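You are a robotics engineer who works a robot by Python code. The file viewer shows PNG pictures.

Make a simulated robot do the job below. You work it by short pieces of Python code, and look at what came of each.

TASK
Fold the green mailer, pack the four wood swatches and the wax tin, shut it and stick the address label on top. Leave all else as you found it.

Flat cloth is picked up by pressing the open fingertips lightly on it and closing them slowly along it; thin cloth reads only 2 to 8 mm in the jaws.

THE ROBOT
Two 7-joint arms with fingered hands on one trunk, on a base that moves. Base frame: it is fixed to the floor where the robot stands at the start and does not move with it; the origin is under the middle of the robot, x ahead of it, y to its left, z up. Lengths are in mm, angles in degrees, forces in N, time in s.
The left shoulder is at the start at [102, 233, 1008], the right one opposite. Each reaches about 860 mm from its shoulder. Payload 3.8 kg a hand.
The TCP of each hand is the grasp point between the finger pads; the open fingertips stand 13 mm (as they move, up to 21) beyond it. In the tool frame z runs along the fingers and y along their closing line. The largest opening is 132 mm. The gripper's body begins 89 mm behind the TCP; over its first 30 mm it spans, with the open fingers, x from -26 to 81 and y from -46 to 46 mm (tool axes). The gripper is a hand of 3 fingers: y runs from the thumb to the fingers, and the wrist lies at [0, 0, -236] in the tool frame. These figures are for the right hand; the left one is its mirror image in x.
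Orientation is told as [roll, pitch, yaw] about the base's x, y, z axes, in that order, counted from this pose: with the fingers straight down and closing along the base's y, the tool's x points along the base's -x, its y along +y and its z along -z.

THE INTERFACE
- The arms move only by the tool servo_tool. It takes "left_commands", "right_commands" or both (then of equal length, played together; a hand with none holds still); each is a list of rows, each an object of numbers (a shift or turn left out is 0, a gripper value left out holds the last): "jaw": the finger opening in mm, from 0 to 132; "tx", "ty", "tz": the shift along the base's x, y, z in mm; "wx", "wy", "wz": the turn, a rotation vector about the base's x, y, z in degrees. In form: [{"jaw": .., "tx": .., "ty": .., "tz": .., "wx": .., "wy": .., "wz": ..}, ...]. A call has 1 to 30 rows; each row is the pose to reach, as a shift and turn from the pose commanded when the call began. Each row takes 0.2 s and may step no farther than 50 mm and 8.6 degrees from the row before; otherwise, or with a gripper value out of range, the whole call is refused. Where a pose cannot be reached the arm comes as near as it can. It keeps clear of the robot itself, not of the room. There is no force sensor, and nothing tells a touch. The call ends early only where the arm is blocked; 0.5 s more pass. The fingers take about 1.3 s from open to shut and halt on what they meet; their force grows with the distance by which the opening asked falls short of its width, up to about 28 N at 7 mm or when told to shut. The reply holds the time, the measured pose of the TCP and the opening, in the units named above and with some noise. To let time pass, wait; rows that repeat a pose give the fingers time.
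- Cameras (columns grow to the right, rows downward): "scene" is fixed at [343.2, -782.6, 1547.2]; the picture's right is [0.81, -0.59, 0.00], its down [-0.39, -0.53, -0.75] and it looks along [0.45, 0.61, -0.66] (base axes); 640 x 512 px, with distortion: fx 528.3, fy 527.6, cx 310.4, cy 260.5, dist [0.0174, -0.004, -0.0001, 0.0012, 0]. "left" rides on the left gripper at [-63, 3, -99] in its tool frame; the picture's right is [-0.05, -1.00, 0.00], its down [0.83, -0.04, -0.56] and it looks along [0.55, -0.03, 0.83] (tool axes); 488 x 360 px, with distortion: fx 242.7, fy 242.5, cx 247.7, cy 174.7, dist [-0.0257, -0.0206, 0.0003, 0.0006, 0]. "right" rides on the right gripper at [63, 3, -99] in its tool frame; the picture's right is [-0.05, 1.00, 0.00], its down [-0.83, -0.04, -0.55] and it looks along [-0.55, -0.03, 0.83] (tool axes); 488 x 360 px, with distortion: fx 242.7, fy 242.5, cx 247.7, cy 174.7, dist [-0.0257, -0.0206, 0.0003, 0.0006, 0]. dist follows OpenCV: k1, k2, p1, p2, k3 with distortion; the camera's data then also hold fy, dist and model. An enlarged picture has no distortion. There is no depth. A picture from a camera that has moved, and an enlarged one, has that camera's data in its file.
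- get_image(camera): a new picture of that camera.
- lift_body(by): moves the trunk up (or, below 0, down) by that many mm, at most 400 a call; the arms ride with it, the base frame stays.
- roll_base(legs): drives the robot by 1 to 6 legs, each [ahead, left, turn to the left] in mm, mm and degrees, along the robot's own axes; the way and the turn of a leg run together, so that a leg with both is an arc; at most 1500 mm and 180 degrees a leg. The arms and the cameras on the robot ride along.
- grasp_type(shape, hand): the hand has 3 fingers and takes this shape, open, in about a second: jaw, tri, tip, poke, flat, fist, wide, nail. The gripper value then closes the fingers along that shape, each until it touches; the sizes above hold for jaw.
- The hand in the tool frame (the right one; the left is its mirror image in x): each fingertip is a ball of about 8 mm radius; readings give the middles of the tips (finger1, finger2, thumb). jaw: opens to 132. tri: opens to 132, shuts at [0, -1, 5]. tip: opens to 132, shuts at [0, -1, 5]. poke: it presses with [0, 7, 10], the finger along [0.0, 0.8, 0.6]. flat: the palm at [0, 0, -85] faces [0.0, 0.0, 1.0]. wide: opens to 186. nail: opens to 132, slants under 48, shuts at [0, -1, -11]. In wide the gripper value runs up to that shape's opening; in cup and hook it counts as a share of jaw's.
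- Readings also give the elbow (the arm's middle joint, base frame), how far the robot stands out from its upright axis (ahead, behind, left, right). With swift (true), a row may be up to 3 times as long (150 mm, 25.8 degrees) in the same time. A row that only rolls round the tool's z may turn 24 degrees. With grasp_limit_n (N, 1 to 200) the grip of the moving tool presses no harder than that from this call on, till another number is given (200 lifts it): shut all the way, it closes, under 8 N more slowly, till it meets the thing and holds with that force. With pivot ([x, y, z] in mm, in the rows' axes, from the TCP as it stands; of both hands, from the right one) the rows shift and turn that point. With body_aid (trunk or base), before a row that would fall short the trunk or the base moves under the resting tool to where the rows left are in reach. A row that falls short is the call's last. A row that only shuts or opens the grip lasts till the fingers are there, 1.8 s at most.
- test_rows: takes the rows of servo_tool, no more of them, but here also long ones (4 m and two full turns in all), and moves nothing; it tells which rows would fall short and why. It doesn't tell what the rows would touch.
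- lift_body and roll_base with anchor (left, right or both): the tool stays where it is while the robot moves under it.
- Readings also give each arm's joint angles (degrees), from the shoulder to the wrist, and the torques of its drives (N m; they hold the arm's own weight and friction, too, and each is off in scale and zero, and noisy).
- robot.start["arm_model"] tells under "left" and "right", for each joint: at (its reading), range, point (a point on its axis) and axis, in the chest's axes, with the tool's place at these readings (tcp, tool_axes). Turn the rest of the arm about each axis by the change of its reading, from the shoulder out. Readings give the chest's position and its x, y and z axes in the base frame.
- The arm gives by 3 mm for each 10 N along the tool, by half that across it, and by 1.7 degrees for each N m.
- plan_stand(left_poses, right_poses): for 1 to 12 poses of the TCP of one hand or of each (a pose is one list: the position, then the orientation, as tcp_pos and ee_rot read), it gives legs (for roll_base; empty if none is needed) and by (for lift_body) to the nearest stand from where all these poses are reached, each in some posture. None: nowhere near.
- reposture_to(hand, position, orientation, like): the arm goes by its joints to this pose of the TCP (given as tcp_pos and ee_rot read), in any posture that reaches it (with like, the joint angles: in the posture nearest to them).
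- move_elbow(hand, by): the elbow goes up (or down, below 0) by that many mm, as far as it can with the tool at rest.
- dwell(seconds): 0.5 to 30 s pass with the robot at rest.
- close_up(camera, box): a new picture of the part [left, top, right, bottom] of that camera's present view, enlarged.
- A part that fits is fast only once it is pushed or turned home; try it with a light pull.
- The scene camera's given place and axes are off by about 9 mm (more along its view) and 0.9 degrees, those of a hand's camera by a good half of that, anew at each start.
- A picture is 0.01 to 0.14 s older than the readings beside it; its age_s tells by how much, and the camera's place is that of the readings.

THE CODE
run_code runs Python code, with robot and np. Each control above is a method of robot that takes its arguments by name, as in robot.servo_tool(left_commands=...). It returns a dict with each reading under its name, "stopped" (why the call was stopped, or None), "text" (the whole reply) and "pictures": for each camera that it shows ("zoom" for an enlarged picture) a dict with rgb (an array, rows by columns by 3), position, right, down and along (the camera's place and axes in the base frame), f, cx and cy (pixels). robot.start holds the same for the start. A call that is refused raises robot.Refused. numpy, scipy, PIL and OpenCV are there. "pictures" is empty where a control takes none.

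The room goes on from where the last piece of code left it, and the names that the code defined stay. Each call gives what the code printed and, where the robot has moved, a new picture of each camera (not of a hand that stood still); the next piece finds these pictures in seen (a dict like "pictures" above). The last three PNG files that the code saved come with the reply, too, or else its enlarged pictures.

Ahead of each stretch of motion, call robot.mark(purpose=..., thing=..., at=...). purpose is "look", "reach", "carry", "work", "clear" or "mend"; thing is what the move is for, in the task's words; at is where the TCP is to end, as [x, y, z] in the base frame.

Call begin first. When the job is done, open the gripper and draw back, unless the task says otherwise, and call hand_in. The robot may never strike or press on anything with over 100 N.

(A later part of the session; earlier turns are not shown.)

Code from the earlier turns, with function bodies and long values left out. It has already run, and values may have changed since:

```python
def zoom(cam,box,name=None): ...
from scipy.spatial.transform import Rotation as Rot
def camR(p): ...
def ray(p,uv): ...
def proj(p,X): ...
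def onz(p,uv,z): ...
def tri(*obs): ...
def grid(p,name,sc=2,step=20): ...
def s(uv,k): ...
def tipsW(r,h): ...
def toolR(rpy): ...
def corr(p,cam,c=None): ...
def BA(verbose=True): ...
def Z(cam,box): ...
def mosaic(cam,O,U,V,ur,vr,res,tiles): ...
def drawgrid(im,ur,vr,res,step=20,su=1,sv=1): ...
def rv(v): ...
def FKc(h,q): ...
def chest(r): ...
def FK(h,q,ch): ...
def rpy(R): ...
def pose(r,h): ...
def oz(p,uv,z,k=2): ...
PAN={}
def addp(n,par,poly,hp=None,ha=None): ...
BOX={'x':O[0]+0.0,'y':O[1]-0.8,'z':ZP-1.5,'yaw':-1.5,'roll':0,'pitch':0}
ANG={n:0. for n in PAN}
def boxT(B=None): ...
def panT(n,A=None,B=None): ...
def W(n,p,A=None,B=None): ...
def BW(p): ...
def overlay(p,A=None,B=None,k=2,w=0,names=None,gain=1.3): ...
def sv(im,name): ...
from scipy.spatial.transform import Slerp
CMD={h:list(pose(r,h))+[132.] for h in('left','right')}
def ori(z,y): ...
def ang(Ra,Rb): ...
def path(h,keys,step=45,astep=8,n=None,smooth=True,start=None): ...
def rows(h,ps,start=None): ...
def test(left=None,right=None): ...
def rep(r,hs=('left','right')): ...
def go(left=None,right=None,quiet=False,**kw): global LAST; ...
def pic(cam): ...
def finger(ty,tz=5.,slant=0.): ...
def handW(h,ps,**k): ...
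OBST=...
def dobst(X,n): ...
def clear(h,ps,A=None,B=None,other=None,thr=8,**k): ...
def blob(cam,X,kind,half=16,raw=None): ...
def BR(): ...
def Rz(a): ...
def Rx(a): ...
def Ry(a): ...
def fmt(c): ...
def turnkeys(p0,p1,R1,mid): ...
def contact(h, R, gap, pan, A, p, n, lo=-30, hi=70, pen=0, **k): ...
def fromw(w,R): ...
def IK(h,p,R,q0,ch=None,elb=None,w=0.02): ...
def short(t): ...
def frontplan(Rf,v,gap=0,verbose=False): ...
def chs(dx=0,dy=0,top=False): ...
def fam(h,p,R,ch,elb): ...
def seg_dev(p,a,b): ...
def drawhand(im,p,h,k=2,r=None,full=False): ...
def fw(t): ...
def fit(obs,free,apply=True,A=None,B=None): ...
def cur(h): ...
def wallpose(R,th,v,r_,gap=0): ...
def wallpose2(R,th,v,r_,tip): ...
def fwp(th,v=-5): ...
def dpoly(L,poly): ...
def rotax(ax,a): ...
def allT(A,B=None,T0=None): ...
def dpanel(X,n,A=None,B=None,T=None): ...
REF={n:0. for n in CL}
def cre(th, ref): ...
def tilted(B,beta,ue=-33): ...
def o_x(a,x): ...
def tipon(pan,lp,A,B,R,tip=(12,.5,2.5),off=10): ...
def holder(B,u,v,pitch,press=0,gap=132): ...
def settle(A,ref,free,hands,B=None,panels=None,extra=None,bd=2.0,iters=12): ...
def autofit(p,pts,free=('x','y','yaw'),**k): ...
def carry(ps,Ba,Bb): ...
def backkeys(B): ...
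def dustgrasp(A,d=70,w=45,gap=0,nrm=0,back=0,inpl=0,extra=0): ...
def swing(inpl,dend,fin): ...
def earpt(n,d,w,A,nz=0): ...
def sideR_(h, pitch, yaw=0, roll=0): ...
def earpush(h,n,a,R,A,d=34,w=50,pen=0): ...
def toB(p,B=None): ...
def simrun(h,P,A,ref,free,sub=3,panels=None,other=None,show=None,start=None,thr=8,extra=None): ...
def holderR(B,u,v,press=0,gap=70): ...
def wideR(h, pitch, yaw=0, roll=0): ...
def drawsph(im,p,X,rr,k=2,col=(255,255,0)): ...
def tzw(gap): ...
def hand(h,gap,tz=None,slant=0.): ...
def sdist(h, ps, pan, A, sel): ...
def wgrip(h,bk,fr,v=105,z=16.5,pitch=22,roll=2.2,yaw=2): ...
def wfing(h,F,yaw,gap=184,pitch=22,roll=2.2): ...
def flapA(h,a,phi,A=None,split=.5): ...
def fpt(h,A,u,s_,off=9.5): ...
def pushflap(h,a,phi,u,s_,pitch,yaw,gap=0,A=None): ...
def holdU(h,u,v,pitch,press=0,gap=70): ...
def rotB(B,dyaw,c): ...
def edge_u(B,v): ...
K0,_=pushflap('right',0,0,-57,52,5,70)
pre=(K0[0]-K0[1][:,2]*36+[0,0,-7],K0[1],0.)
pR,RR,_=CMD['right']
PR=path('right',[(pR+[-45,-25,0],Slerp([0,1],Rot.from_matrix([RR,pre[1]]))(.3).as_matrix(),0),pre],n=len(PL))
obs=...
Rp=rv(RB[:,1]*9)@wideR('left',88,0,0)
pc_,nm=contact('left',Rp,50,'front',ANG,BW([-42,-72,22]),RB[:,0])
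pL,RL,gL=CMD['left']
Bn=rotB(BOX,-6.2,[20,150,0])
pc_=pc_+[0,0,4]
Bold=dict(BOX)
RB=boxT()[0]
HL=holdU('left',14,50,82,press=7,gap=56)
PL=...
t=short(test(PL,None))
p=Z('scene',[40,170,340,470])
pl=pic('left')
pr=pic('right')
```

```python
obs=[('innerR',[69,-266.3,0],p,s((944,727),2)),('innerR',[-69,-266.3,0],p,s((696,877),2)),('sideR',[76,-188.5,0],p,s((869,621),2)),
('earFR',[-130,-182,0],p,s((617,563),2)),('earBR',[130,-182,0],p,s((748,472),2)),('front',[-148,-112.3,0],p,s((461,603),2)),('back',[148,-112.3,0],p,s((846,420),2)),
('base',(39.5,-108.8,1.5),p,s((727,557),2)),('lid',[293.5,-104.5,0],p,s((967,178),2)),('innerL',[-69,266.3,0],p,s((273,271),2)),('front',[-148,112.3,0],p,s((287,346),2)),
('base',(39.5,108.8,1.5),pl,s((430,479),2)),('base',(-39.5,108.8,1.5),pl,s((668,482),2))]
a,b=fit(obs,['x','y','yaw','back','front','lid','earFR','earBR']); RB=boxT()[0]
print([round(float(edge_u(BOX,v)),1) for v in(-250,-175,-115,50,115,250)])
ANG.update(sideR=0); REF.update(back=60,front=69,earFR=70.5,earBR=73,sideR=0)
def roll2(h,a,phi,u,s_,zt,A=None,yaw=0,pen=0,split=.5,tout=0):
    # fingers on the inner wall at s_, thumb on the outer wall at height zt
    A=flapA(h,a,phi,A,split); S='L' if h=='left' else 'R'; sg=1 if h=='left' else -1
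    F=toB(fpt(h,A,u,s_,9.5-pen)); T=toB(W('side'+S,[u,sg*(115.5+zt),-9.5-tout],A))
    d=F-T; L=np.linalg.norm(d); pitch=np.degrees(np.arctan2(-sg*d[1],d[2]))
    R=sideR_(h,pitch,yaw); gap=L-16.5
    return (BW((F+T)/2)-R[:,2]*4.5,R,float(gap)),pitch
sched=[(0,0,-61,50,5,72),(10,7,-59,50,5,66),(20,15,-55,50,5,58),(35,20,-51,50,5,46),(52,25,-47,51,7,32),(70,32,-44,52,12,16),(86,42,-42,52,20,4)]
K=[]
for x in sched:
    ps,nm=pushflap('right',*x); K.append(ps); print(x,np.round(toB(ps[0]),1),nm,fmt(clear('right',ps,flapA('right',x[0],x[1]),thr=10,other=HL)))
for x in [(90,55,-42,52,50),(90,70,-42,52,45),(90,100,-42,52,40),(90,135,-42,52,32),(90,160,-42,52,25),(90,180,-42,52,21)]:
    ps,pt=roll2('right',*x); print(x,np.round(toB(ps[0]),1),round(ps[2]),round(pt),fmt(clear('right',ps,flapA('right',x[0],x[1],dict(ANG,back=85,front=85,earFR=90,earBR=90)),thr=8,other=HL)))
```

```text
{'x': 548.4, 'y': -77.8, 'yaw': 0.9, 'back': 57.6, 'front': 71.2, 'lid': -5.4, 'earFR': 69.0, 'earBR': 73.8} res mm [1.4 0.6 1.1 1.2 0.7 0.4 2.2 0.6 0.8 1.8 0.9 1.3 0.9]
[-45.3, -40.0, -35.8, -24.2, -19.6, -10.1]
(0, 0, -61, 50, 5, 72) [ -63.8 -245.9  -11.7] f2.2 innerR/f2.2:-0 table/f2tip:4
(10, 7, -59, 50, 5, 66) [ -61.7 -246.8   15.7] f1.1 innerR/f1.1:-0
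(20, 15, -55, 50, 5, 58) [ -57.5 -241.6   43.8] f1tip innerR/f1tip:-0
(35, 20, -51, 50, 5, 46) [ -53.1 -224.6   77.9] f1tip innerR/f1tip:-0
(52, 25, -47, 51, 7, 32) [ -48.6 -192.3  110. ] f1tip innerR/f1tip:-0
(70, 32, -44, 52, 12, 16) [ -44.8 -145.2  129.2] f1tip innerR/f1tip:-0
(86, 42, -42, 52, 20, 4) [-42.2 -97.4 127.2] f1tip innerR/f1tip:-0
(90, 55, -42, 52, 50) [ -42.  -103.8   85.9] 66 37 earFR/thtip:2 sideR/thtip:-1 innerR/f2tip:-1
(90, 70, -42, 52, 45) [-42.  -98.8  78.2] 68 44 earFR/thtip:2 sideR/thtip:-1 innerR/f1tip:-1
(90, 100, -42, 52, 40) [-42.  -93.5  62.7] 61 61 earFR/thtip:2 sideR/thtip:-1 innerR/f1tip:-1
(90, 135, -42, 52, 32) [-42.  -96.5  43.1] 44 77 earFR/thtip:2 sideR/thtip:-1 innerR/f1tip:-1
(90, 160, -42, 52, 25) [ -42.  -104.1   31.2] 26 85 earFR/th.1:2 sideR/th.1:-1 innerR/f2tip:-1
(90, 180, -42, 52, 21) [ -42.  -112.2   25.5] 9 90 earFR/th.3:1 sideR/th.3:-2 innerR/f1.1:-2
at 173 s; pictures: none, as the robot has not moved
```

```python
k0=(K[0][0]+[0,0,-4],K[0][1],0.)
PU=path('right',[k0],step=20)+path('right',K[1:],step=22,start=k0)
for q in PU[:4]: print(np.round(toB(q[0])),[c for c in clear('right',q,thr=8) if c[0] in OBST])
t=short(test(None,PU)); print(len(PU),t); assert t.startswith('every')
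robot.mark(purpose='work',thing='raise the right side wall of the green mailer',at=[float(x) for x in PU[-1][0]])
r=go(None,PU); rep(r,['left'])
Ax=flapA('right',86,42,dict(ANG,earFR=90,earBR=90))
p=Z('scene',[40,170,340,470]); sv(overlay(p,Ax,BOX,k=2),'a.png')
pl=pic('left'); pr=pic('right'); sv(overlay(pl,Ax,BOX,k=2),'b.png'); sv(overlay(pr,Ax,BOX,k=2),'c.png')
```

```text
[ -80. -251.  -16.] []
[ -64. -246.  -16.] [('table', 'f2tip', 4.0)]
[ -63. -247.    5.] [('table', 'f2tip', 3.9)]
[ -61. -246.   25.] []
14 every row is in reach
NOTE ["right joints allow a turn about the tool's z of: [260.0, -130.0]"]
right tcp [ 504.1 -177.2  927.2] err [-3.6 -1.4 -0.9] aerr [-0.3  0.1  0.2] gap 0.1 tips [[11.9, 2.1, 3.7], [-11.8, 2.4, 4.0], [0.3, -0.6, 2.0]] 
    q [34.3, 53.4, -5.3, 125.7, 107.5, -61.9, -44.7] tau [9.1, 7.73, 5.18, 1.94, 0.11, 1.77, 0.07] elbow [278.5, -570.1, 896.6]
t 176.6 stopped None chest [144.4, -90.0, 1100.3]
left tcp [565.6 -27.5 818.4] err [ 2.1 -2.9  9.6] aerr [-0.3  0.   0.2] gap 54.6 tips [[-12.1, 35.5, 4.7], [12.8, 36.5, 4.9], [-0.4, -34.7, 4.3]] 
    q [89.5, 50.8, -62.9, 111.4, 79.5, -85.1, 77.1] tau [5.8, 2.11, -0.74, 1.13, 1.05, -0.71, -0.07] elbow [468.6, 291.0, 1039.7]
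t 176.6 stopped None chest [144.4, -90.0, 1100.3]
at 177 s; pictures: scene, right, a.png, b.png, c.png
```

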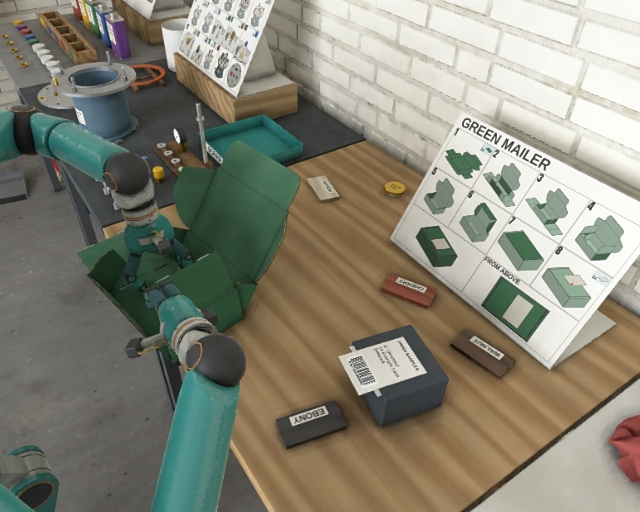

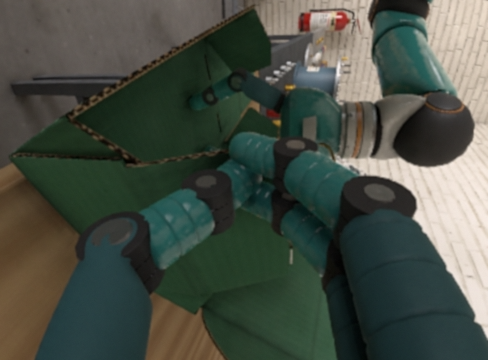

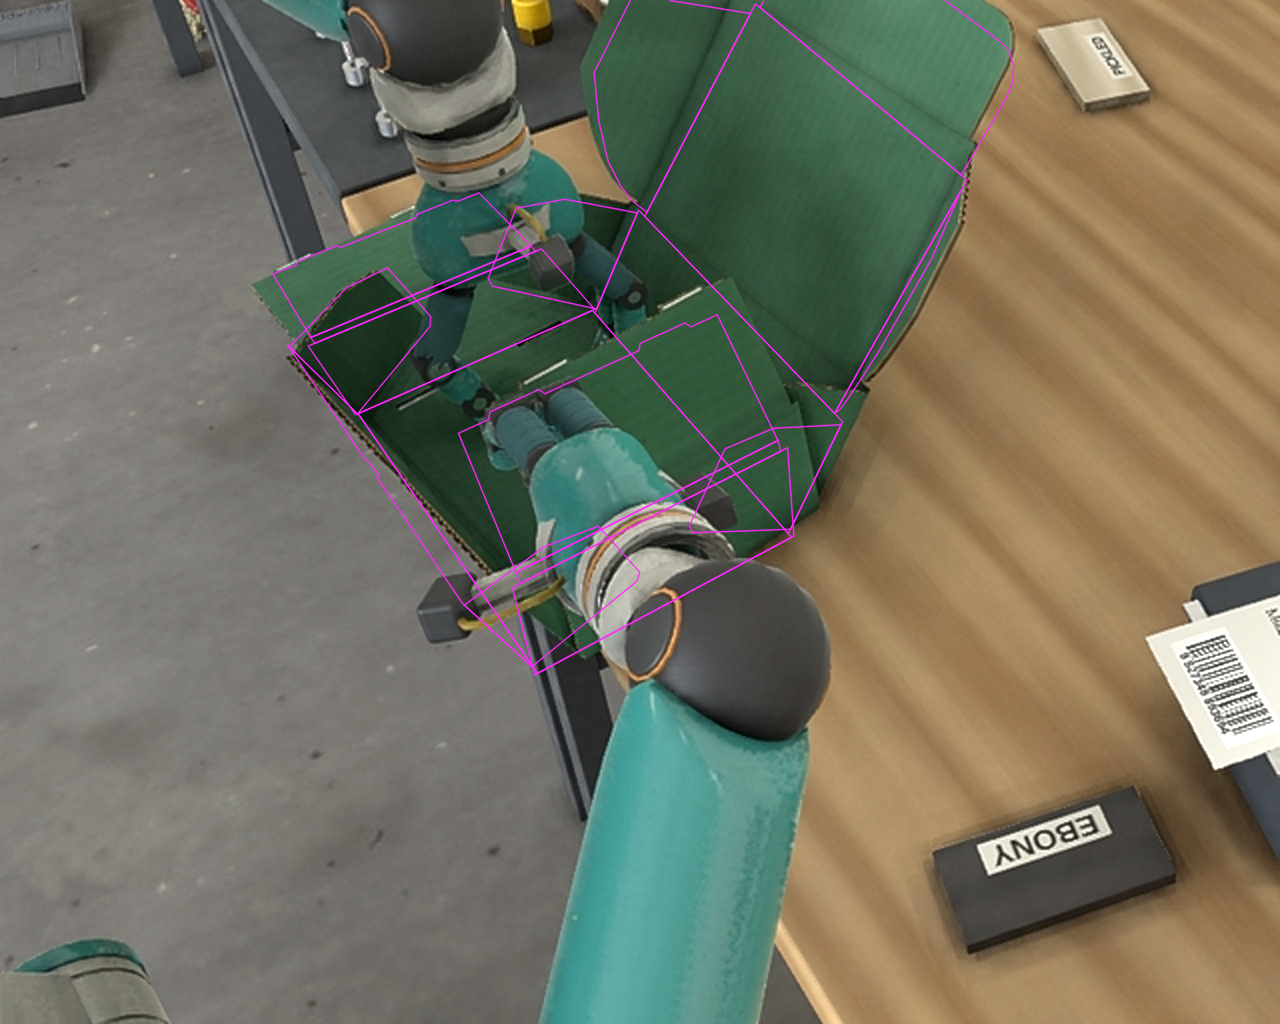

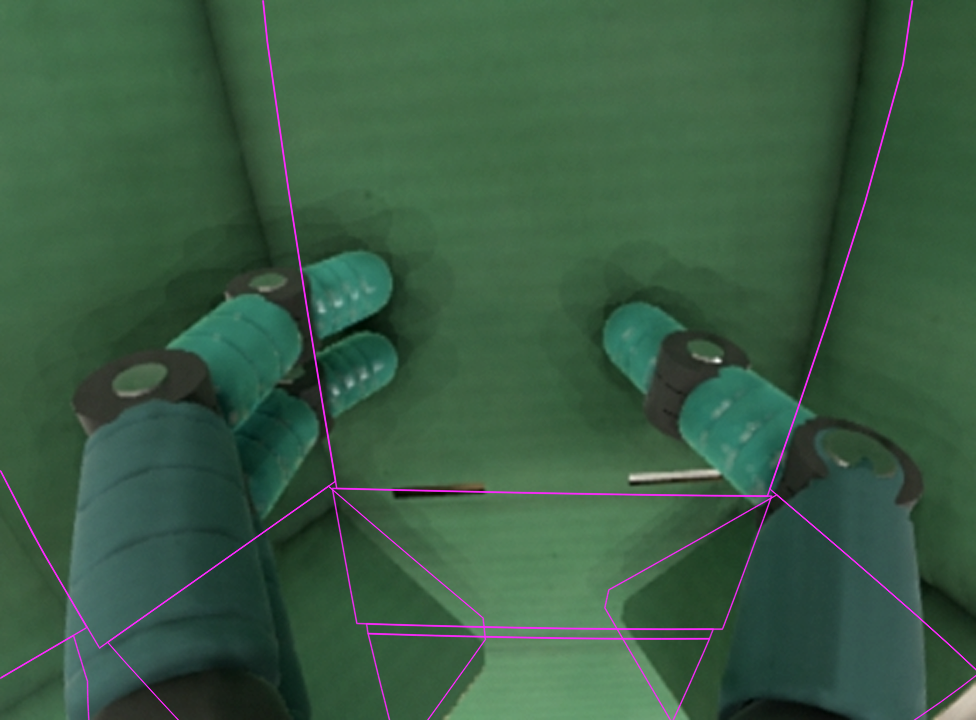

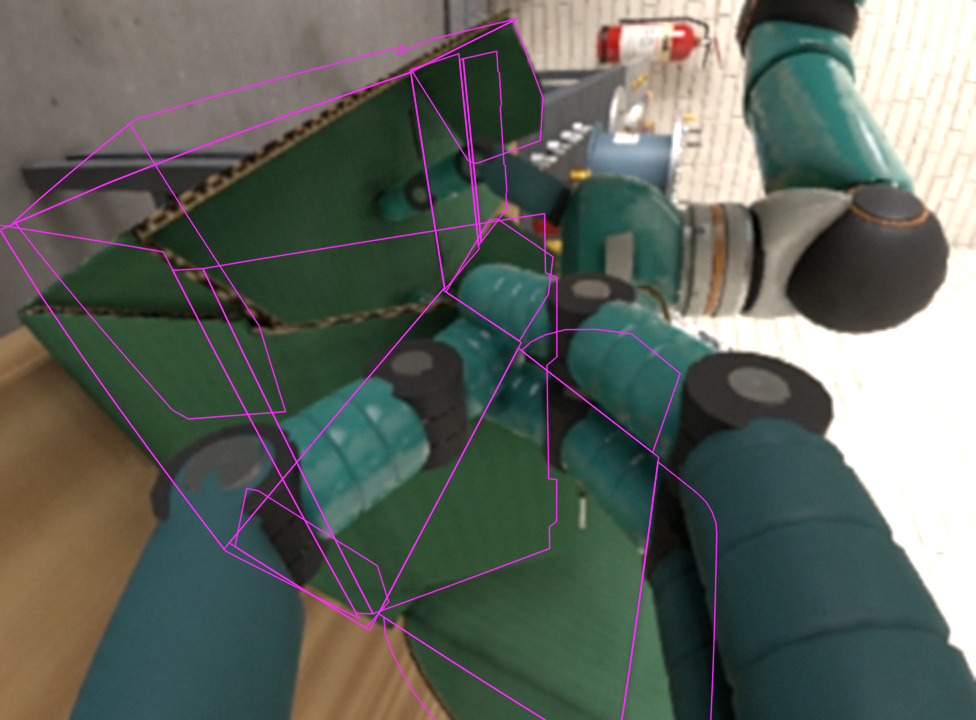

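```python
obs=[('innerR',[69,-266.3,0],p,s((733,277),2)),('sideR',[76,-188.5,0],p,s((798,403),2)),('sideR',[76,-115.5,0],p,s((818,507),2)),('sideR',[-76,-115.5,0],p,s((582,657),2)),
('innerR',(39.5,-267.8,-2),p,s((681,299),2)),('innerR',(-39.5,-267.8,-2),p,s((545,372),2)),
('back',[148,-112.3,0],p,s((870,389),2)),('lid',[293.5,-104.5,0],p,s((979,145),2)),('innerL',[-69,266.3,0],p,s((252,287),2)),('front',[-148,112.3,0],p,s((288,357),2)),
('base',(39.5,108.8,1.5),pl,s((439,490),2)),('base',(-39.5,108.8,1.5),pl,s((675,476),2)),
('sideR',[-76,-115.5,0],pr,s((20,314),2)),('front',[-148,-112.3,0],pr,s((136,238),2)),('innerR',[-72,-195,0],pr,s((278,329),2)),('innerR',[[-72,-195,0],[-69,-266.3,0]],pr,s((440,306),2)),('innerR',(39.5,-267.8,-2),pr,s((582,510),2))]
a,b=fit(obs,['x','y','yaw','back','front','lid','sideR','stripR','innerR'],A=Ax,B=dict(BOX,yaw=7,x=555)); RB=boxT()[0]
print([round(float(edge_u(BOX,v)),1) for v in(-250,-175,-115,50,115,250)])
Rt,tt=panT('innerR'); print(np.round((tipsW(r,'right')-tt)@Rt,1)); print(np.round(toB(tipsW(r,'left')),1))
sv(overlay(pr,ANG,BOX,k=2),'c.png')
pz=Z('scene',[130,210,280,360]); sv(overlay(pz,ANG,BOX,k=2),'a.png')
```

```text
{'x': 559.6, 'y': -76.2, 'yaw': 6.7, 'back': 53.1, 'front': 68.2, 'lid': -0.5, 'sideR': 98.4, 'stripR': 14.9, 'innerR': 5.8} res mm [1.5 0.8 0.8 0.9 1.  0.9 0.3 0.1 1.4 0.6 0.7 0.8 1.6 0.8 0.5 0.7 2.6]
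[-82.8, -69.8, -59.4, -30.7, -19.4, 4.1]
[[ -78.  -244.7  -11.1]
 [ -54.5 -243.1  -14.3]
 [ -67.  -240.8  -14. ]]
[[ 45.2  30.3  15.8]
 [ 49.6  54.5  12. ]
 [-22.7  51.3  12.2]]
at 177 s; pictures: c.png, a.png
```

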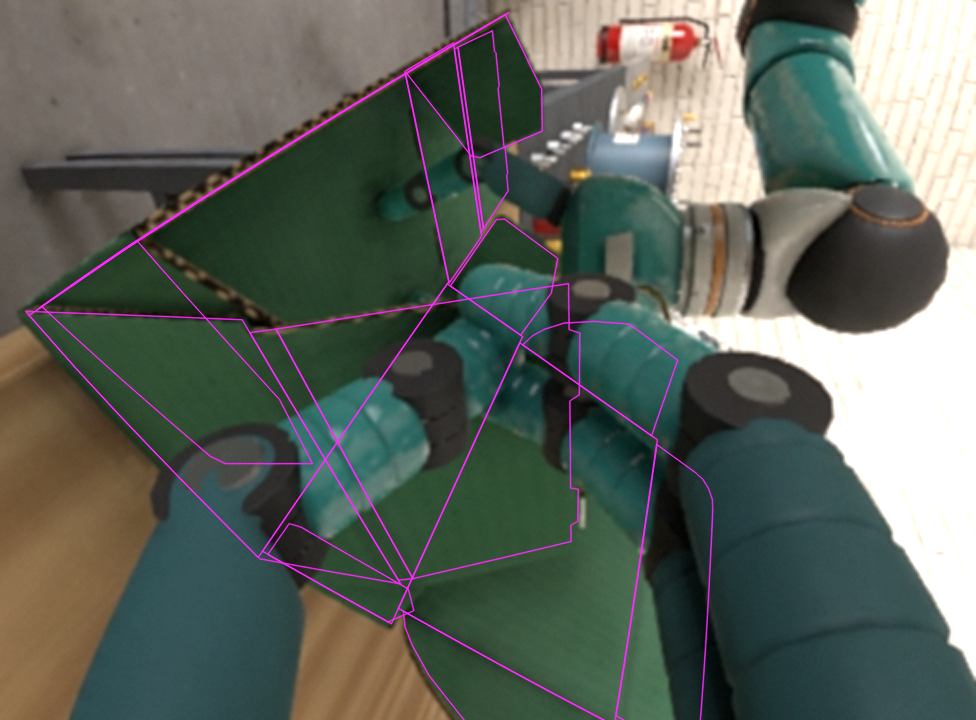

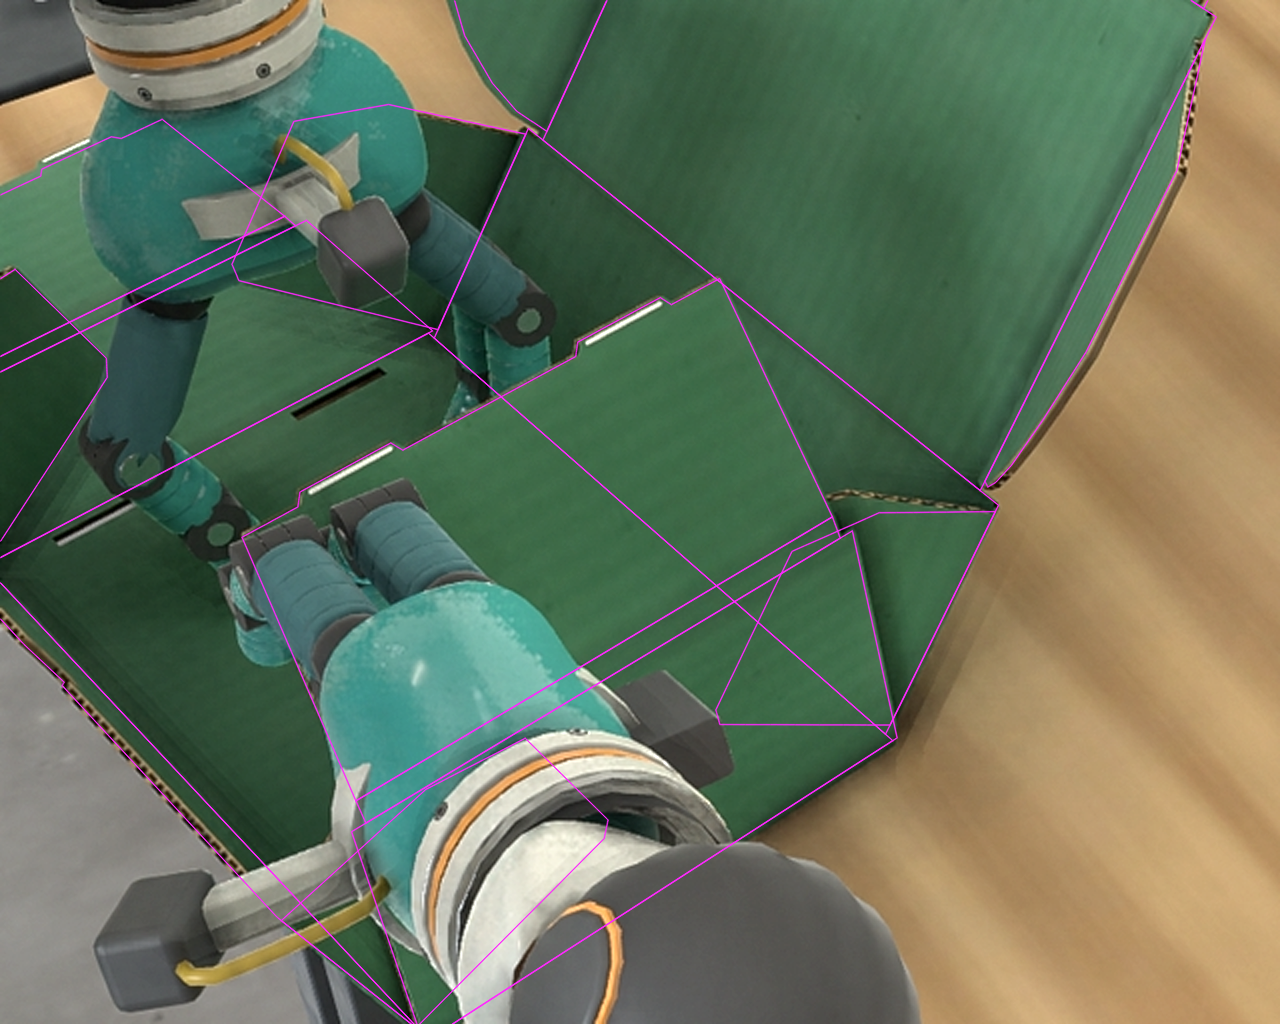

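```python
ANG.update(earFR=100,earBR=105)
pR,RR,_=CMD['right']; pm,Rm,_=cur('right')
f2l=np.array([-12,1,3.5]); f2=pm+Rm@f2l
def atf2(P_,R): return (P_-R@f2l,R,0.)
nI=-panT('innerR')[0][:,2]
k1=atf2(f2+nI*1,sideR_('right',22,8)); k2=atf2(f2+nI*3+RB[:,0]*4,sideR_('right',24,16))
k3=atf2(f2+nI*4+RB[:,0]*30,sideR_('right',27,12)); 
K=[]
for x in [(98,32,-36,47,32,5),(97,48,-36,46,39,0),(96,64,-36,45,46,0)]:
    ps,nm=pushflap('right',*x); K.append(ps); print(x,np.round(toB(ps[0]),1),nm,fmt(clear('right',ps,flapA('right',x[0],x[1]),thr=10,other=CMD['left'])))
PU=[k1,k2]+path('right',[k3],n=2,start=k2)+path('right',K,step=8,start=k3)
Rt,tt=panT('innerR')
for q in [CMD['right']]+PU: print(np.round(toB(q[0]),1),np.round(((q[0]+np.array([[12,1,3.5],[-12,1,3.5]])@q[1].T)-tt)@Rt,1).tolist())
print(short(test(None,PU)))
```

```text
(98, 32, -36, 47, 32, 5) [-36.2 -82.7 122.2] f1tip innerR/f1tip:-0
(97, 48, -36, 46, 39, 0) [-36.  -73.4 114.1] thtip innerR/thtip:-0
(96, 64, -36, 45, 46, 0) [-36.  -66.9 104.2] thtip innerR/thtip:-0
[-63.2 -92.9 127.2] [[-74.4, -244.9, -10.6], [-50.8, -242.9, -14.2]]
[-66.9 -95.1 126.9] [[-78.3, -243.2, -12.6], [-54.5, -241.6, -15.6]]
[-63.  -95.1 128. ] [[-73.6, -244.8, -11.8], [-50.5, -241.6, -17.6]]
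[-50.  -95.9 128.3] [[-60.8, -244.4, -13.0], [-37.5, -241.6, -18.1]]
[-37.  -96.8 128.6] [[-48.0, -244.0, -14.2], [-24.5, -241.6, -18.6]]
[-36.5 -89.2 125.8] [[-47.9, -244.7, -6.8], [-24.1, -243.1, -9.9]]
[-36.2 -82.4 122.1] [[-47.9, -244.3, 0.4], [-24.0, -243.3, -1.3]]
[-36.  -76.1 117.1] [[-47.9, -242.3, 7.8], [-23.9, -242.0, 7.2]]
[-36.  -71.  111.1] [[-48.0, -239.2, 14.9], [-24.0, -239.2, 14.9]]
[-36.  -66.9 104.2] [[-48.0, -234.8, 21.8], [-24.0, -234.8, 21.8]]
every row is in reach
at 177 s; pictures: scene
```

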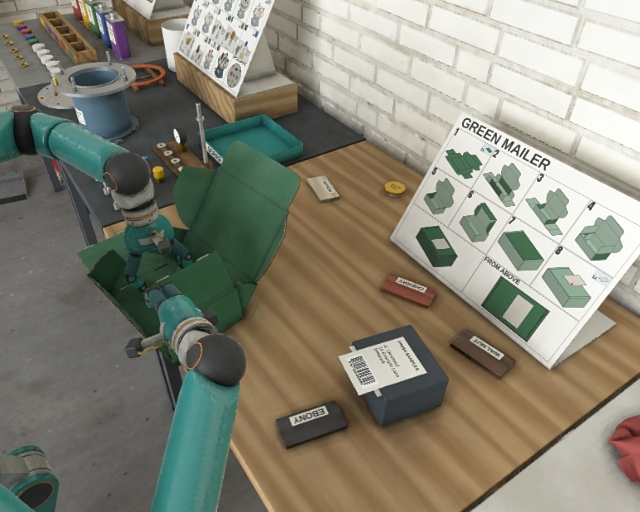

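```python
f2=pR+RR@f2l
k1=atf2(f2+nI*0,sideR_('right',21,2)); k2=atf2(f2+nI*-1,sideR_('right',22,-6)); k2b=atf2(f2+nI*-1+RB[:,0]*6,sideR_('right',24,-13))
k3=atf2(f2+nI*0+RB[:,0]*30,sideR_('right',28,-9)); 
K=[]
for x in [(98,32,-34,47,33,-3),(97,48,-34,46,39,0),(96,64,-34,45,46,0)]:
    ps,nm=pushflap('right',*x); K.append(ps)
PU=[k1,k2,k2b]+path('right',[k3],n=2,start=k2b)+path('right',K,step=8,start=k3)
for q in [CMD['right']]+PU: print(np.round(toB(q[0]),1),np.round(((q[0]+np.array([[12,1,3.5],[-12,1,3.5]])@q[1].T)-tt)@Rt,1).tolist())
t=short(test(None,PU)); print(t); assert t.startswith('every')
robot.mark(purpose='work',thing='roll the right inner wall of the green mailer inward',at=[float(x) for x in PU[-1][0]])
r=go(None,PU); rep(r,['left'])
Ax=flapA('right',96,64,dict(ANG,earFR=105,earBR=110))
pz=Z('scene',[110,200,280,370]); sv(overlay(pz,Ax,BOX,k=2),'a.png')
pl=pic('left'); pr=pic('right'); sv(overlay(pl,Ax,BOX,k=2),'b.png'); sv(overlay(pr,Ax,BOX,k=2),'c.png')
```

```text
[-63.2 -92.9 127.2] [[-74.4, -244.9, -10.6], [-50.8, -242.9, -14.2]]
[-62.9 -94.6 127.3] [[-74.8, -243.3, -13.5], [-50.8, -242.9, -14.2]]
[-62.3 -95.4 126.8] [[-74.7, -241.7, -15.4], [-50.8, -242.9, -13.2]]
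[-55.7 -96.7 127. ] [[-68.2, -240.3, -17.9], [-44.8, -242.9, -13.2]]
[-43.9 -96.7 127.3] [[-56.3, -240.7, -17.7], [-32.8, -242.9, -13.7]]
[-32.1 -96.8 127.7] [[-44.5, -241.1, -17.5], [-20.8, -242.9, -14.2]]
[-33.2 -89.1 125.4] [[-45.5, -242.9, -9.1], [-21.7, -244.1, -6.9]]
[-33.9 -82.2 121.9] [[-46.0, -243.4, -0.8], [-22.1, -244.0, 0.3]]
[-34. -76. 117.] [[-46.1, -242.1, 7.4], [-22.1, -242.2, 7.8]]
[-34. -71. 111.] [[-46.0, -239.1, 15.0], [-22.0, -239.1, 15.0]]
[-34.  -66.9 104.2] [[-46.0, -234.8, 21.8], [-22.0, -234.8, 21.8]]
every row is in reach
NOTE ["right joints allow a turn about the tool's z of: [210.0, -140.0]"]
right tcp [ 532.2 -145.7  908. ] err [-1.5  0.9  2.9] aerr [ 0.  -0.3 -0. ] gap 0.1 tips [[11.9, 2.1, 3.7], [-11.8, 1.6, 4.0], [-0.1, -0.2, 0.5]] 
    q [62.8, 54.7, -26.1, 118.3, 97.0, -77.4, -33.0] tau [10.62, 6.4, 3.95, 0.99, -0.17, -0.1, 0.01] elbow [395.8, -535.4, 962.6]
t 179.1 stopped None chest [144.5, -90.5, 1101.6]
left tcp [565.5 -27.3 818.6] err [ 2.  -2.7  9.8] aerr [-0.3  0.1  0.2] gap 55.9 tips [[-12.1, 35.5, 4.7], [11.9, 35.6, 5.5], [0.3, -36.2, 3.7]] 
    q [89.3, 50.7, -63.0, 111.4, 79.3, -85.0, 77.0] tau [6.17, 2.05, -1.39, 1.7, 0.77, -0.7, -0.01] elbow [472.0, 292.8, 1039.6]
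t 179.1 stopped None chest [144.5, -90.5, 1101.6]
at 181 s; pictures: scene, right, a.png, b.png, c.png
```

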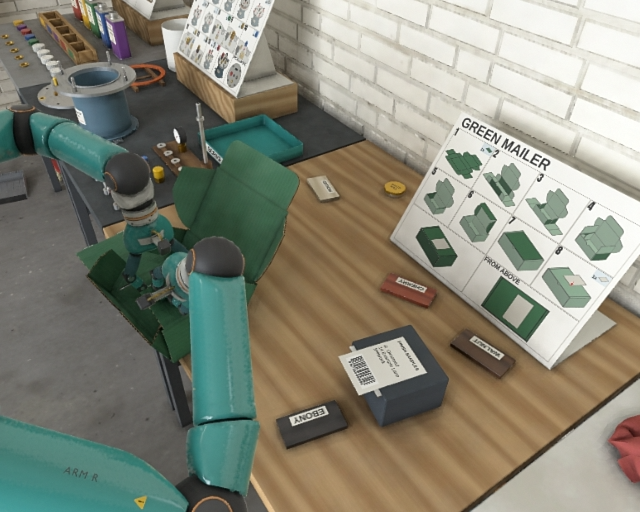

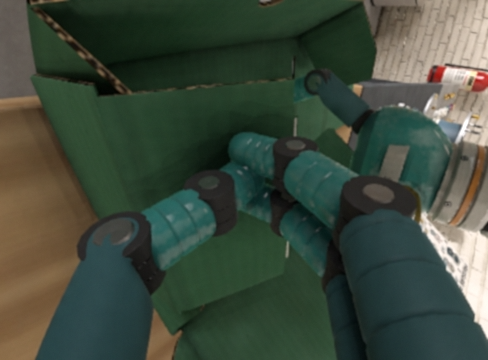

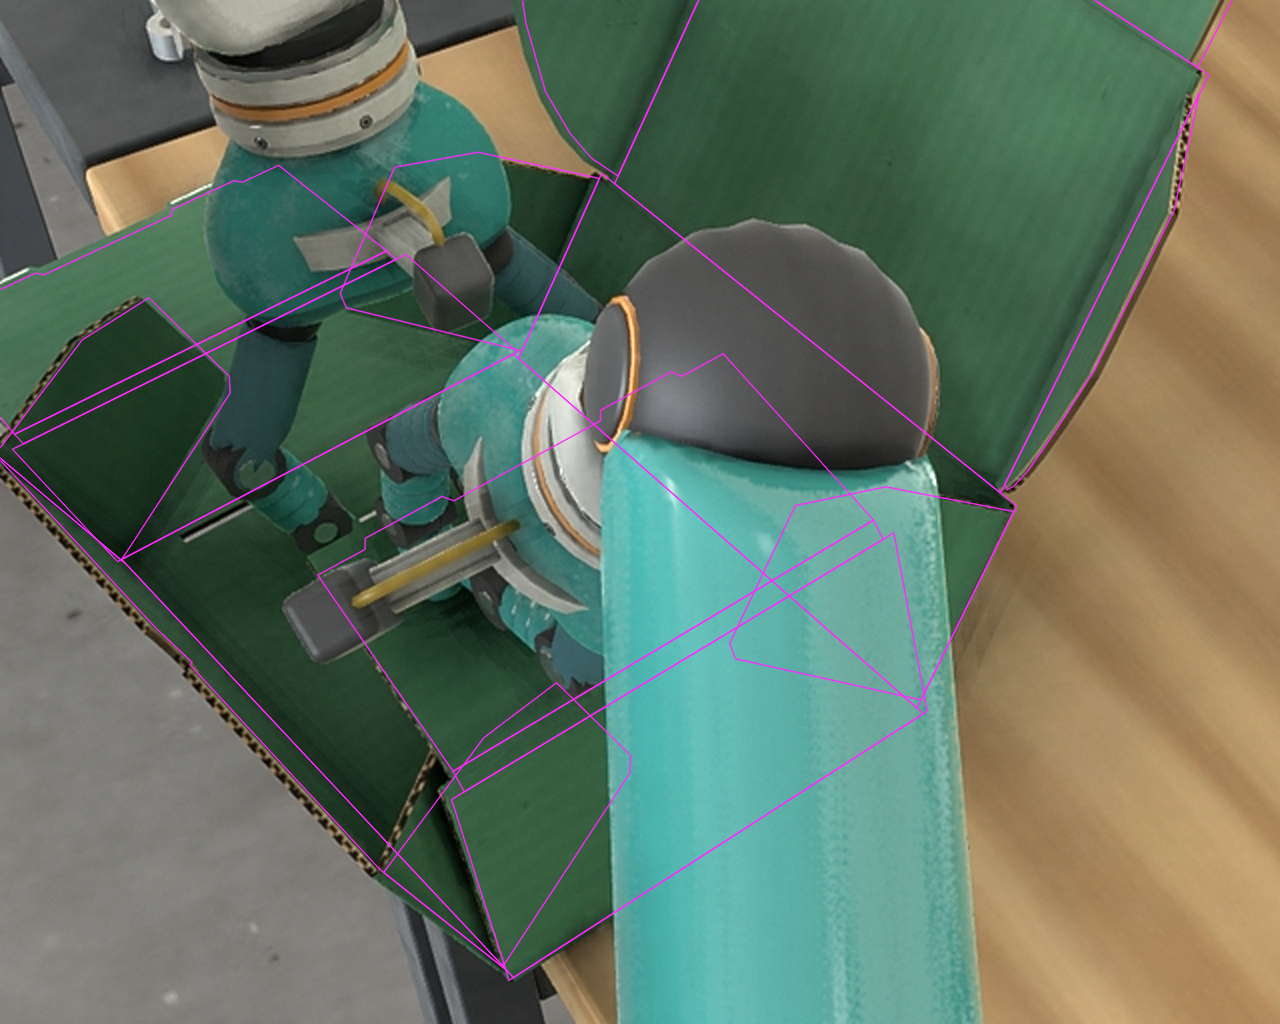

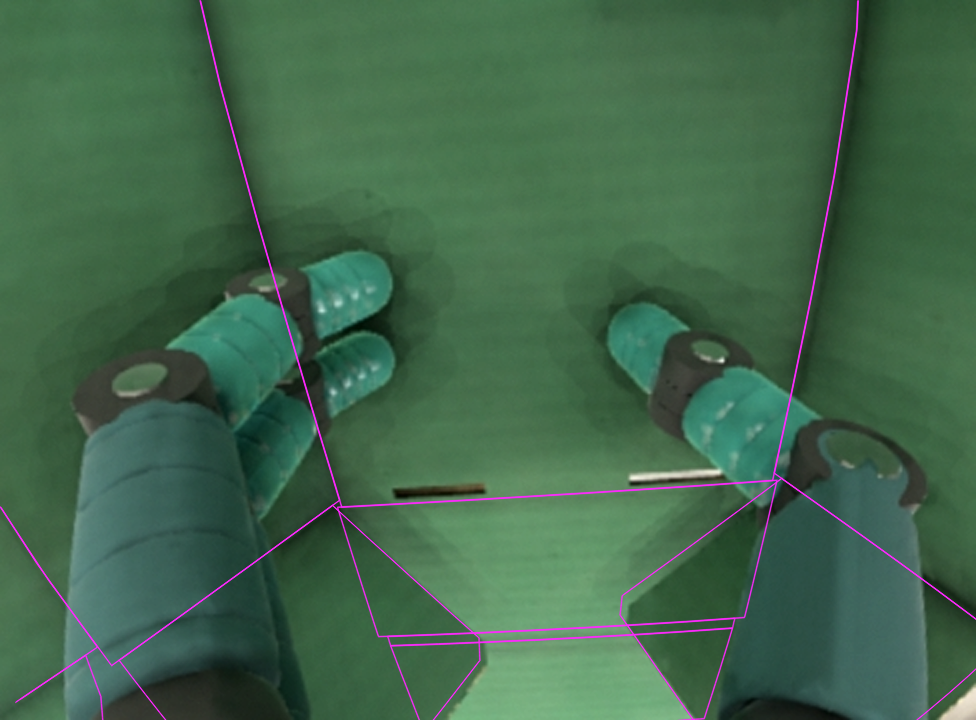

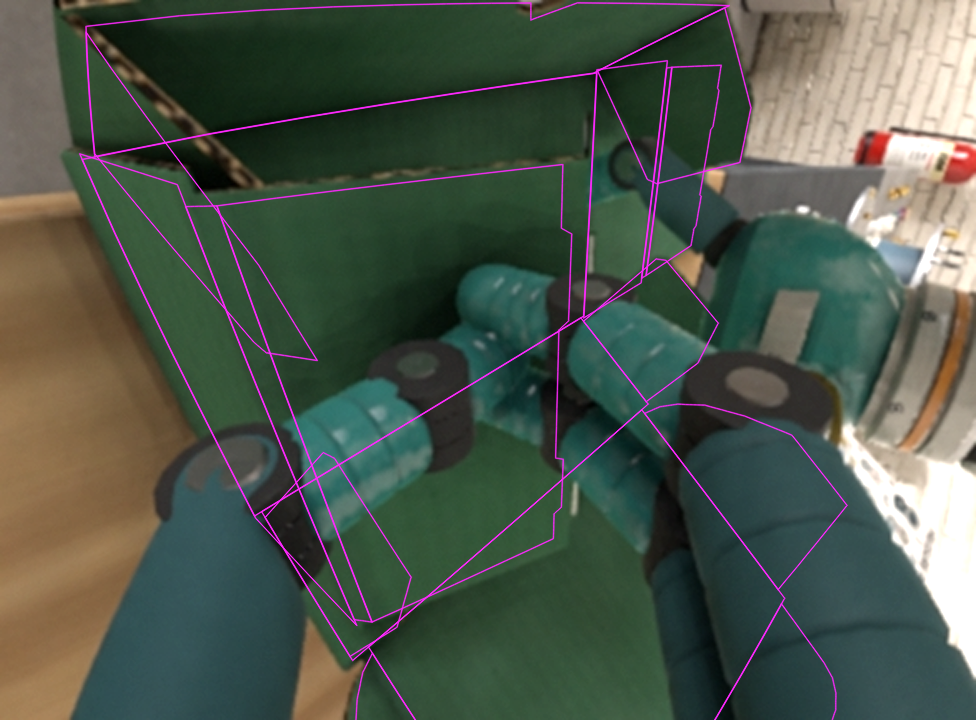

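```python
obs=[('innerR',[-69,-266.3,0],pz,s((311,563),2)),('sideR',[-76,-188.5,0],pz,s((440,791),2)),('sideR',[-76,-115.5,0],pz,s((506,975),2)),('front',[-148,-112.3,0],pz,s((373,874),2)),('back',[148,-112.3,0],pz,s((1017,507),2)),
('earFR',[[-146,-112.3,0],[-143,-157,0]],pz,s((430,764),2)),('lid',[293.5,-104.5,0],pz,s((1201,70),2)),('earFL',[-130,182,0],pz,s((137,299),2)),
('base',(39.5,108.8,1.5),pl,s((439,490),2)),('base',(-39.5,108.8,1.5),pl,s((675,476),2)),
('sideR',[-76,-115.5,0],pr,s((64,153),2)),('innerR',[-69,-266.3,0],pr,s((588,158),2)),('innerR',[69,-266.3,0],pr,s((566,550),2)),('earFR',[[-146,-112.3,0],[-143,-157,0]],pr,s((250,182),2)),('innerR',[-72,-195,0],pr,s((238,191),2))]
a,b=fit(obs,['x','y','yaw','back','front','lid','sideR','stripR','innerR','earFR','earFL'],A=Ax); RB=boxT()[0]
Rt,tt=panT('innerR'); print(np.round((tipsW(r,'right')-tt)@Rt,1))
for n in('earFL','earBL','earFR','earBR'): print(n,np.round(toB(W(n,PAN[n][1])),0).tolist())
for n in('earFR','earBR'):
    X=W(n,PAN[n][1]); print(n,np.round(((X-tt)@Rt)[3:5],1).tolist())
```

```text
{'x': 558.8, 'y': -76.2, 'yaw': 6.8, 'back': 52.0, 'front': 67.0, 'lid': 2.2, 'sideR': 99.9, 'stripR': 6.3, 'innerR': 48.1, 'earFR': 118.2, 'earFL': 68.7} res mm [1.2 0.3 1.8 0.2 0.2 0.4 1.1 0.3 0.2 0.4 3.7 1.4 1.1 0.4 1.7]
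[[ -46.5 -242.4   -8. ]
 [ -22.8 -242.    -7.7]
 [ -34.5 -239.2  -10.4]]
earFL [[-76.0, 112.0, 3.0], [-19.0, 136.0, 27.0], [-18.0, 138.0, 32.0], [-36.0, 138.0, 76.0], [-63.0, 129.0, 79.0], [-102.0, 112.0, 66.0]]
earBL [[76.0, 112.0, 2.0], [27.0, 130.0, 41.0], [26.0, 131.0, 47.0], [56.0, 131.0, 85.0], [83.0, 125.0, 80.0], [119.0, 112.0, 56.0]]
earFR [[-76.0, -112.0, 3.0], [-22.0, -81.0, 25.0], [-21.0, -79.0, 31.0], [-40.0, -79.0, 75.0], [-65.0, -91.0, 78.0], [-102.0, -112.0, 66.0]]
earBR [[76.0, -112.0, 2.0], [28.0, -90.0, 40.0], [28.0, -88.0, 46.0], [57.0, -88.0, 84.0], [84.0, -97.0, 80.0], [119.0, -112.0, 56.0]]
earFR [[-39.7, -213.3, 12.1], [-65.0, -204.1, 4.0]]
earBR [[57.1, -208.9, 0.1], [83.6, -199.4, 0.2]]
at 181 s; pictures: none, as the robot has not moved
```

```python
ANG.update(earBR=112)
def earcam(h,ub,uf,zb,zf,v=106,pitch=12,yaw=0):
    # lower finger's tip centre at (ub,zb), thumb's at (uf,zf)
    sg=1 if h=='left' else -1
    gap=ub-uf-16; roll=0
    for it in range(6):
        R=wideR(h,pitch,yaw,roll); lf=np.array([sg*12,gap/2+8,tzw(gap)]); th=np.array([0,-gap/2-8,tzw(gap)])
        d=RB.T@R@(lf-th); gap+=(ub-uf)-d[0]; roll+=np.degrees(((zb-zf)-d[2])/(ub-uf))
    R=wideR(h,pitch,yaw,roll); th=np.array([0,-gap/2-8,tzw(gap)])
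    return (BW([uf,sg*v,zf])-R@th,R,float(gap))
E0=earcam('left',98,-86,90,86)
print(np.round(toB(E0[0]),1),E0[2],fmt(clear('left',E0,thr=15)))
keysE=[earcam('left',96,-85,82,80),earcam('left',80,-72,79,78),earcam('left',58,-54,77.5,77.5),earcam('left',38,-37,77,77)]
PE=path('left',keysE,step=10,start=E0,n=10)
REF.update(back=58,front=69,earFL=69,earBL=73.5,dustL=48,lid=0)
A1,ref1=simrun('left',PE,ANG,REF,['back','front','earBL','earFL','lid','dustL'],start=E0,thr=6)
```

```text
[  5.6 100.5  92.7] 167.668790847748 earFL/th.1:7 earBL/f2.1:8 dustL/f2.2:5
0 [  5. 101.  87.] 165 {'back': 55, 'front': 69, 'earBL': 73, 'earFL': 69, 'lid': -2, 'dustL': 48} earFL/th.1:2 earBL/f2.1:3 dustL/f2.2:4
1 [  5. 104.  86.] 157 {'back': 56, 'front': 69, 'earBL': 73, 'earFL': 69, 'lid': -1, 'dustL': 48} earFL/th.2:-0 earBL/f2.2:-0
2 [  4. 108.  85.] 145 {'back': 63, 'front': 74, 'earBL': 67, 'earFL': 64, 'lid': -1, 'dustL': 48} earFL/th.2:-0 earBL/f2.2:-0 dustL/f1.3:3
3 [  3. 110.  85.] 132 {'back': 70, 'front': 79, 'earBL': 64, 'earFL': 64, 'lid': -2, 'dustL': 46} earFL/th.2:-1 earBL/f2.2:-1 dustL/f1.3:-0
4 [  3. 111.  85.] 120 {'back': 71, 'front': 81, 'earBL': 55, 'earFL': 65, 'lid': -1, 'dustL': 48} earFL/th.2:-1 earBL/f2.3:-1 dustL/f1.4:0
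5 [  2. 111.  85.] 108 {'back': 73, 'front': 83, 'earBL': 51, 'earFL': 68, 'lid': -1, 'dustL': 48} earFL/th.2:-1 earBL/f2.4:-1 dustL/f1.4:3
6 [  1. 111.  84.] 95 {'back': 76, 'front': 81, 'earBL': 52, 'earFL': 62, 'lid': -1, 'dustL': 48} earFL/th.3:-1 earBL/f2.4:-1 dustL/f1.4:3
7 [  1. 111.  84.] 83 {'back': 55, 'front': 80, 'earBL': 54, 'earFL': 58, 'lid': -2, 'dustL': 48} earFL/th.4:-0 earBL/f2.5:-0
8 [  0. 111.  84.] 70 {'back': 51, 'front': 82, 'earBL': 66, 'earFL': 61, 'lid': -2, 'dustL': 48} earFL/th.4:-0 earBL/f2.4:-0
9 [ -1. 111.  84.] 58 {'back': 54, 'front': 79, 'earBL': 74, 'earFL': 67, 'lid': -2, 'dustL': 48} earFL/th.4:-1 earBL/f2.4:-0
at 181 s; pictures: none, as the robot has not moved
```

```python
def ec(ub,zb,uf,zf): return earcam('left',ub,uf,zb,zf,v=107,pitch=3)
E0=ec(101,90,-86,91)
print(np.round(toB(E0[0]),1),round(E0[2],1),fmt(clear('left',E0,thr=15)))
keysE=[ec(100,80,-84,83),ec(89,82,-76,83),ec(74,84,-65,83.5),ec(61,83.5,-56,83),ec(51,81.5,-49,81.5)]
PE=path('left',keysE,step=10,start=E0,n=9)
A1,ref1=simrun('left',PE,ANG,REF,['back','front','earBL','earFL','lid','dustL'],start=E0,thr=6,sub=4)
print({h:(np.round(toB(CMD[h][0]),1),CMD[h][2]) for h in CMD})
```

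```text
[  7.2 100.2  96.1] 170.6 earFL/th.2:9 earBL/f2.4:8 dustL/f2.2:2
0 [  8. 101.  90.] 169 {'back': 55, 'front': 69, 'earBL': 73, 'earFL': 69, 'lid': -2, 'dustL': 48} earFL/th.2:4 earBL/f2.2:3 dustL/f2.2:0
1 [  8. 102.  87.] 166 {'back': 55, 'front': 69, 'earBL': 73, 'earFL': 69, 'lid': -2, 'dustL': 48} earFL/th.2:2 earBL/f2.2:0 dustL/f2.1:2
2 [  7. 106.  88.] 155 {'back': 58, 'front': 69, 'earBL': 74, 'earFL': 69, 'lid': -1, 'dustL': 48} earFL/th.2:0 earBL/f2.2:-0 dustL/f2.2:3
3 [  6. 109.  89.] 143 {'back': 62, 'front': 71, 'earBL': 75, 'earFL': 69, 'lid': -1, 'dustL': 48} earFL/th.2:-0 earBL/f2.2:-0 dustL/f1.3:4
4 [  5. 111.  90.] 131 {'back': 65, 'front': 72, 'earBL': 73, 'earFL': 66, 'lid': -1, 'dustL': 48} earFL/th.2:-0 earBL/f2.2:-0 dustL/f1.3:4
5 [  4. 112.  90.] 119 {'back': 69, 'front': 74, 'earBL': 73, 'earFL': 66, 'lid': -1, 'dustL': 48} earFL/th.3:-0 earBL/f2.2:-1 dustL/f1.3:4
6 [  2. 112.  90.] 107 {'back': 73, 'front': 76, 'earBL': 73, 'earFL': 66, 'lid': -1, 'dustL': 48} earFL/th.3:-0 earBL/f2.2:-1 dustL/f1.4:3
7 [  1. 112.  89.] 95 {'back': 76, 'front': 78, 'earBL': 73, 'earFL': 67, 'lid': -1, 'dustL': 48} earFL/th.3:-0 earBL/f2.2:-1 dustL/f1.4:1
8 [  0. 112.  88.] 83 {'back': 81, 'front': 81, 'earBL': 74, 'earFL': 67, 'lid': -1, 'dustL': 48} earFL/th.3:-0 earBL/f2.2:-1 dustL/f1.4:-0
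{'left': (array([10.8, 50.6,  7.9]), 56), 'right': (array([-33.2, -66.9, 104.2]), 0.0)}
at 181 s; pictures: none, as the robot has not moved
```

```python
KR=[roll2('right',*x,pen=1.5,tout=to)[0] for x,to in[((92,66,-34,46,50),3),((90,71,-34,46,46),0)]]
PR=path('right',KR,n=6)
for q in PR: print(np.round(toB(q[0]),1),round(q[2]),np.round(toB(q[0]+np.array([[0,q[2]/2+8,4.5],[0,-q[2]/2-8,4.5]])@q[1].T)).tolist())
pL,RL,gL=CMD['left']
keys=[(pL+[0,2,32],RL,56),(BW([9,82,100]),wideR('left',58,0,0),70),(BW([7,106,116]),wideR('left',28,0,-2),120),ec(88,101,-80,100),E0]
PL=[(pL,RL,gL)]*4+path('left',keys,step=35)
Ax=flapA('right',90,70)
for i,q in enumerate(PL): print(np.round(toB(q[0])),round(q[2]),fmt(clear('left',q,Ax,other=PR[min(i,5)],thr=8)))
PRx=PR+[PR[-1]]*(len(PL)-len(PR))
print(short(test(PL,PRx)))
```

```text
[-33.5 -77.9  99.9] 11 [[-33.0, -65.0, 106.0], [-34.0, -85.0, 87.0]]
[-33.7 -86.9  95.4] 23 [[-34.0, -70.0, 106.0], [-34.0, -98.0, 79.0]]
[-33.8 -93.7  90.8] 34 [[-34.0, -72.0, 105.0], [-34.0, -109.0, 70.0]]
[-34.  -98.4  86.2] 46 [[-34.0, -73.0, 104.0], [-34.0, -118.0, 62.0]]
[ -34.  -100.7   81.4] 57 [[-34.0, -71.0, 103.0], [-34.0, -125.0, 53.0]]
[ -34.  -101.1   76.6] 61 [[-34.0, -71.0, 101.0], [-34.0, -125.0, 46.0]]
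[11. 51.  8.] 56 base/thtip:-8 table/thtip:-5
[11. 51.  8.] 56 base/thtip:-8 table/thtip:-5
[11. 51.  8.] 56 base/thtip:-8 table/thtip:-5
[11. 51.  8.] 56 base/thtip:-8 table/thtip:-5
[11. 53. 42.] 56 
[11. 60. 66.] 61 
[10. 71. 86.] 65 
[ 9. 81. 99.] 69 
[  9.  89. 106.] 81 
[  8.  97. 111.] 94 
[  8. 103. 115.] 108 
[  7. 106. 116.] 120 
[  6. 107. 115.] 130 
[  4. 107. 112.] 140 
[  4. 107. 108.] 149 
[  7. 100.  96.] 171 dustL/f2.2:2
every row is in reach
at 183 s; pictures: scene
```

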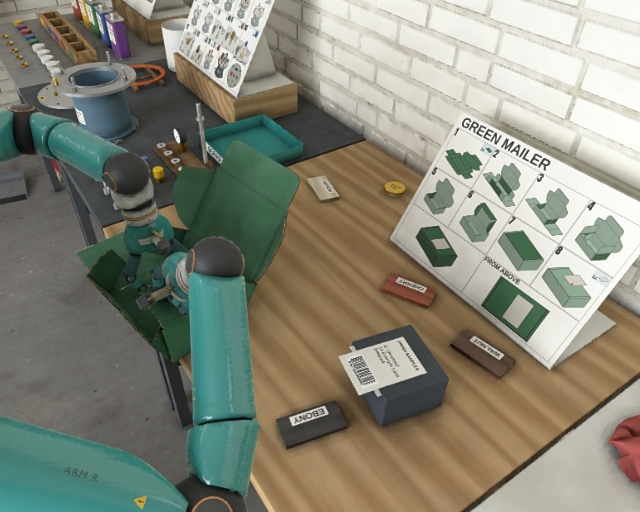

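```python
def fpose(h,F,gap,pitch,yaw=0):
    R=sideR_(h,pitch,yaw); return (BW(F)-R@np.array([0,gap/2+8 if gap>=1 else 1.,4.5]),R,float(gap))
pR,RR,_=CMD['right']; F0=toB(pR+RR@np.array([0,1.5,4.])); F1=np.array([-34,-72.,99.5]); print(np.round(F0,1))
PR=[]
for t,g in zip((.15,.35,.55,.75,.9,1),(4,17,30,43,55,60)):
    PR.append(fpose('right',F0+(F1-F0)*t,g,46-1.5*t))
for q in PR: print(np.round(toB(q[0]),1),round(q[2]),np.round(toB(q[0]+np.array([[0,q[2]/2+8,4.5],[0,-q[2]/2-8,4.5]])@q[1].T)).tolist())
robot.mark(purpose='work',thing='roll the right inner wall of the green mailer inward',at=[float(x) for x in PR[-1][0]])
r=go(None,PR); rep(r,['left'])
Ax=flapA('right',90,72,dict(ANG,earFR=100,earBR=105))
pz=Z('scene',[110,200,280,370]); sv(overlay(pz,Ax,BOX,k=2),'a.png')
pl=pic('left'); pr=pic('right'); sv(overlay(pr,Ax,BOX,k=2),'c.png')
print(np.round(toB(tipsW(r,'right')),1))
```

```text
[-33.2 -63.1 102.4]
[-33.4 -74.7  98.2] 4 [[-33.0, -64.0, 102.0], [-33.0, -79.0, 88.0]]
[-33.5 -81.1  93. ] 17 [[-34.0, -66.0, 101.0], [-34.0, -90.0, 78.0]]
[-33.7 -87.5  87.8] 30 [[-34.0, -68.0, 101.0], [-34.0, -101.0, 68.0]]
[-33.8 -93.8  82.5] 43 [[-34.0, -70.0, 100.0], [-34.0, -111.0, 58.0]]
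[-33.9 -99.3  77.7] 55 [[-34.0, -71.0, 100.0], [-34.0, -121.0, 49.0]]
[ -34.  -101.8   75.6] 60 [[-34.0, -72.0, 100.0], [-34.0, -125.0, 45.0]]
NOTE ["right joints allow a turn about the tool's z of: [220.0, -130.0]"]
right tcp [ 536. -183.  877.] err [-1.  -1.7  0.5] aerr [-0.   0.2 -0.3] gap 66.1 tips [[11.7, 41.0, 5.1], [-11.8, 40.9, 5.4], [-0.6, -41.4, 4.0]] 
    q [55.0, 57.7, -22.9, 116.2, 99.5, -76.1, -42.2] tau [10.59, 6.76, 5.32, 1.97, 0.39, 0.61, -0.04] elbow [363.5, -559.1, 951.3]
t 184.5 stopped None chest [144.7, -90.7, 1101.4]
left tcp [565.2 -27.3 818.2] err [ 1.7 -2.7  9.4] aerr [-0.3  0.1  0.2] gap 55.8 tips [[-12.1, 35.5, 4.7], [12.4, 35.5, 5.0], [0.3, -36.2, 3.7]] 
    q [89.3, 50.7, -63.0, 111.4, 79.3, -85.0, 77.0] tau [6.79, 2.24, -0.88, 1.53, 0.48, -0.56, -0.04] elbow [472.0, 292.8, 1039.6]
t 184.5 stopped None chest [144.7, -90.7, 1101.4]
[[ -46.7  -70.9  101.8]
 [ -23.2  -70.9  101.4]
 [ -34.9 -129.5   43.8]]
at 185 s; pictures: scene, right, a.png, c.png
```

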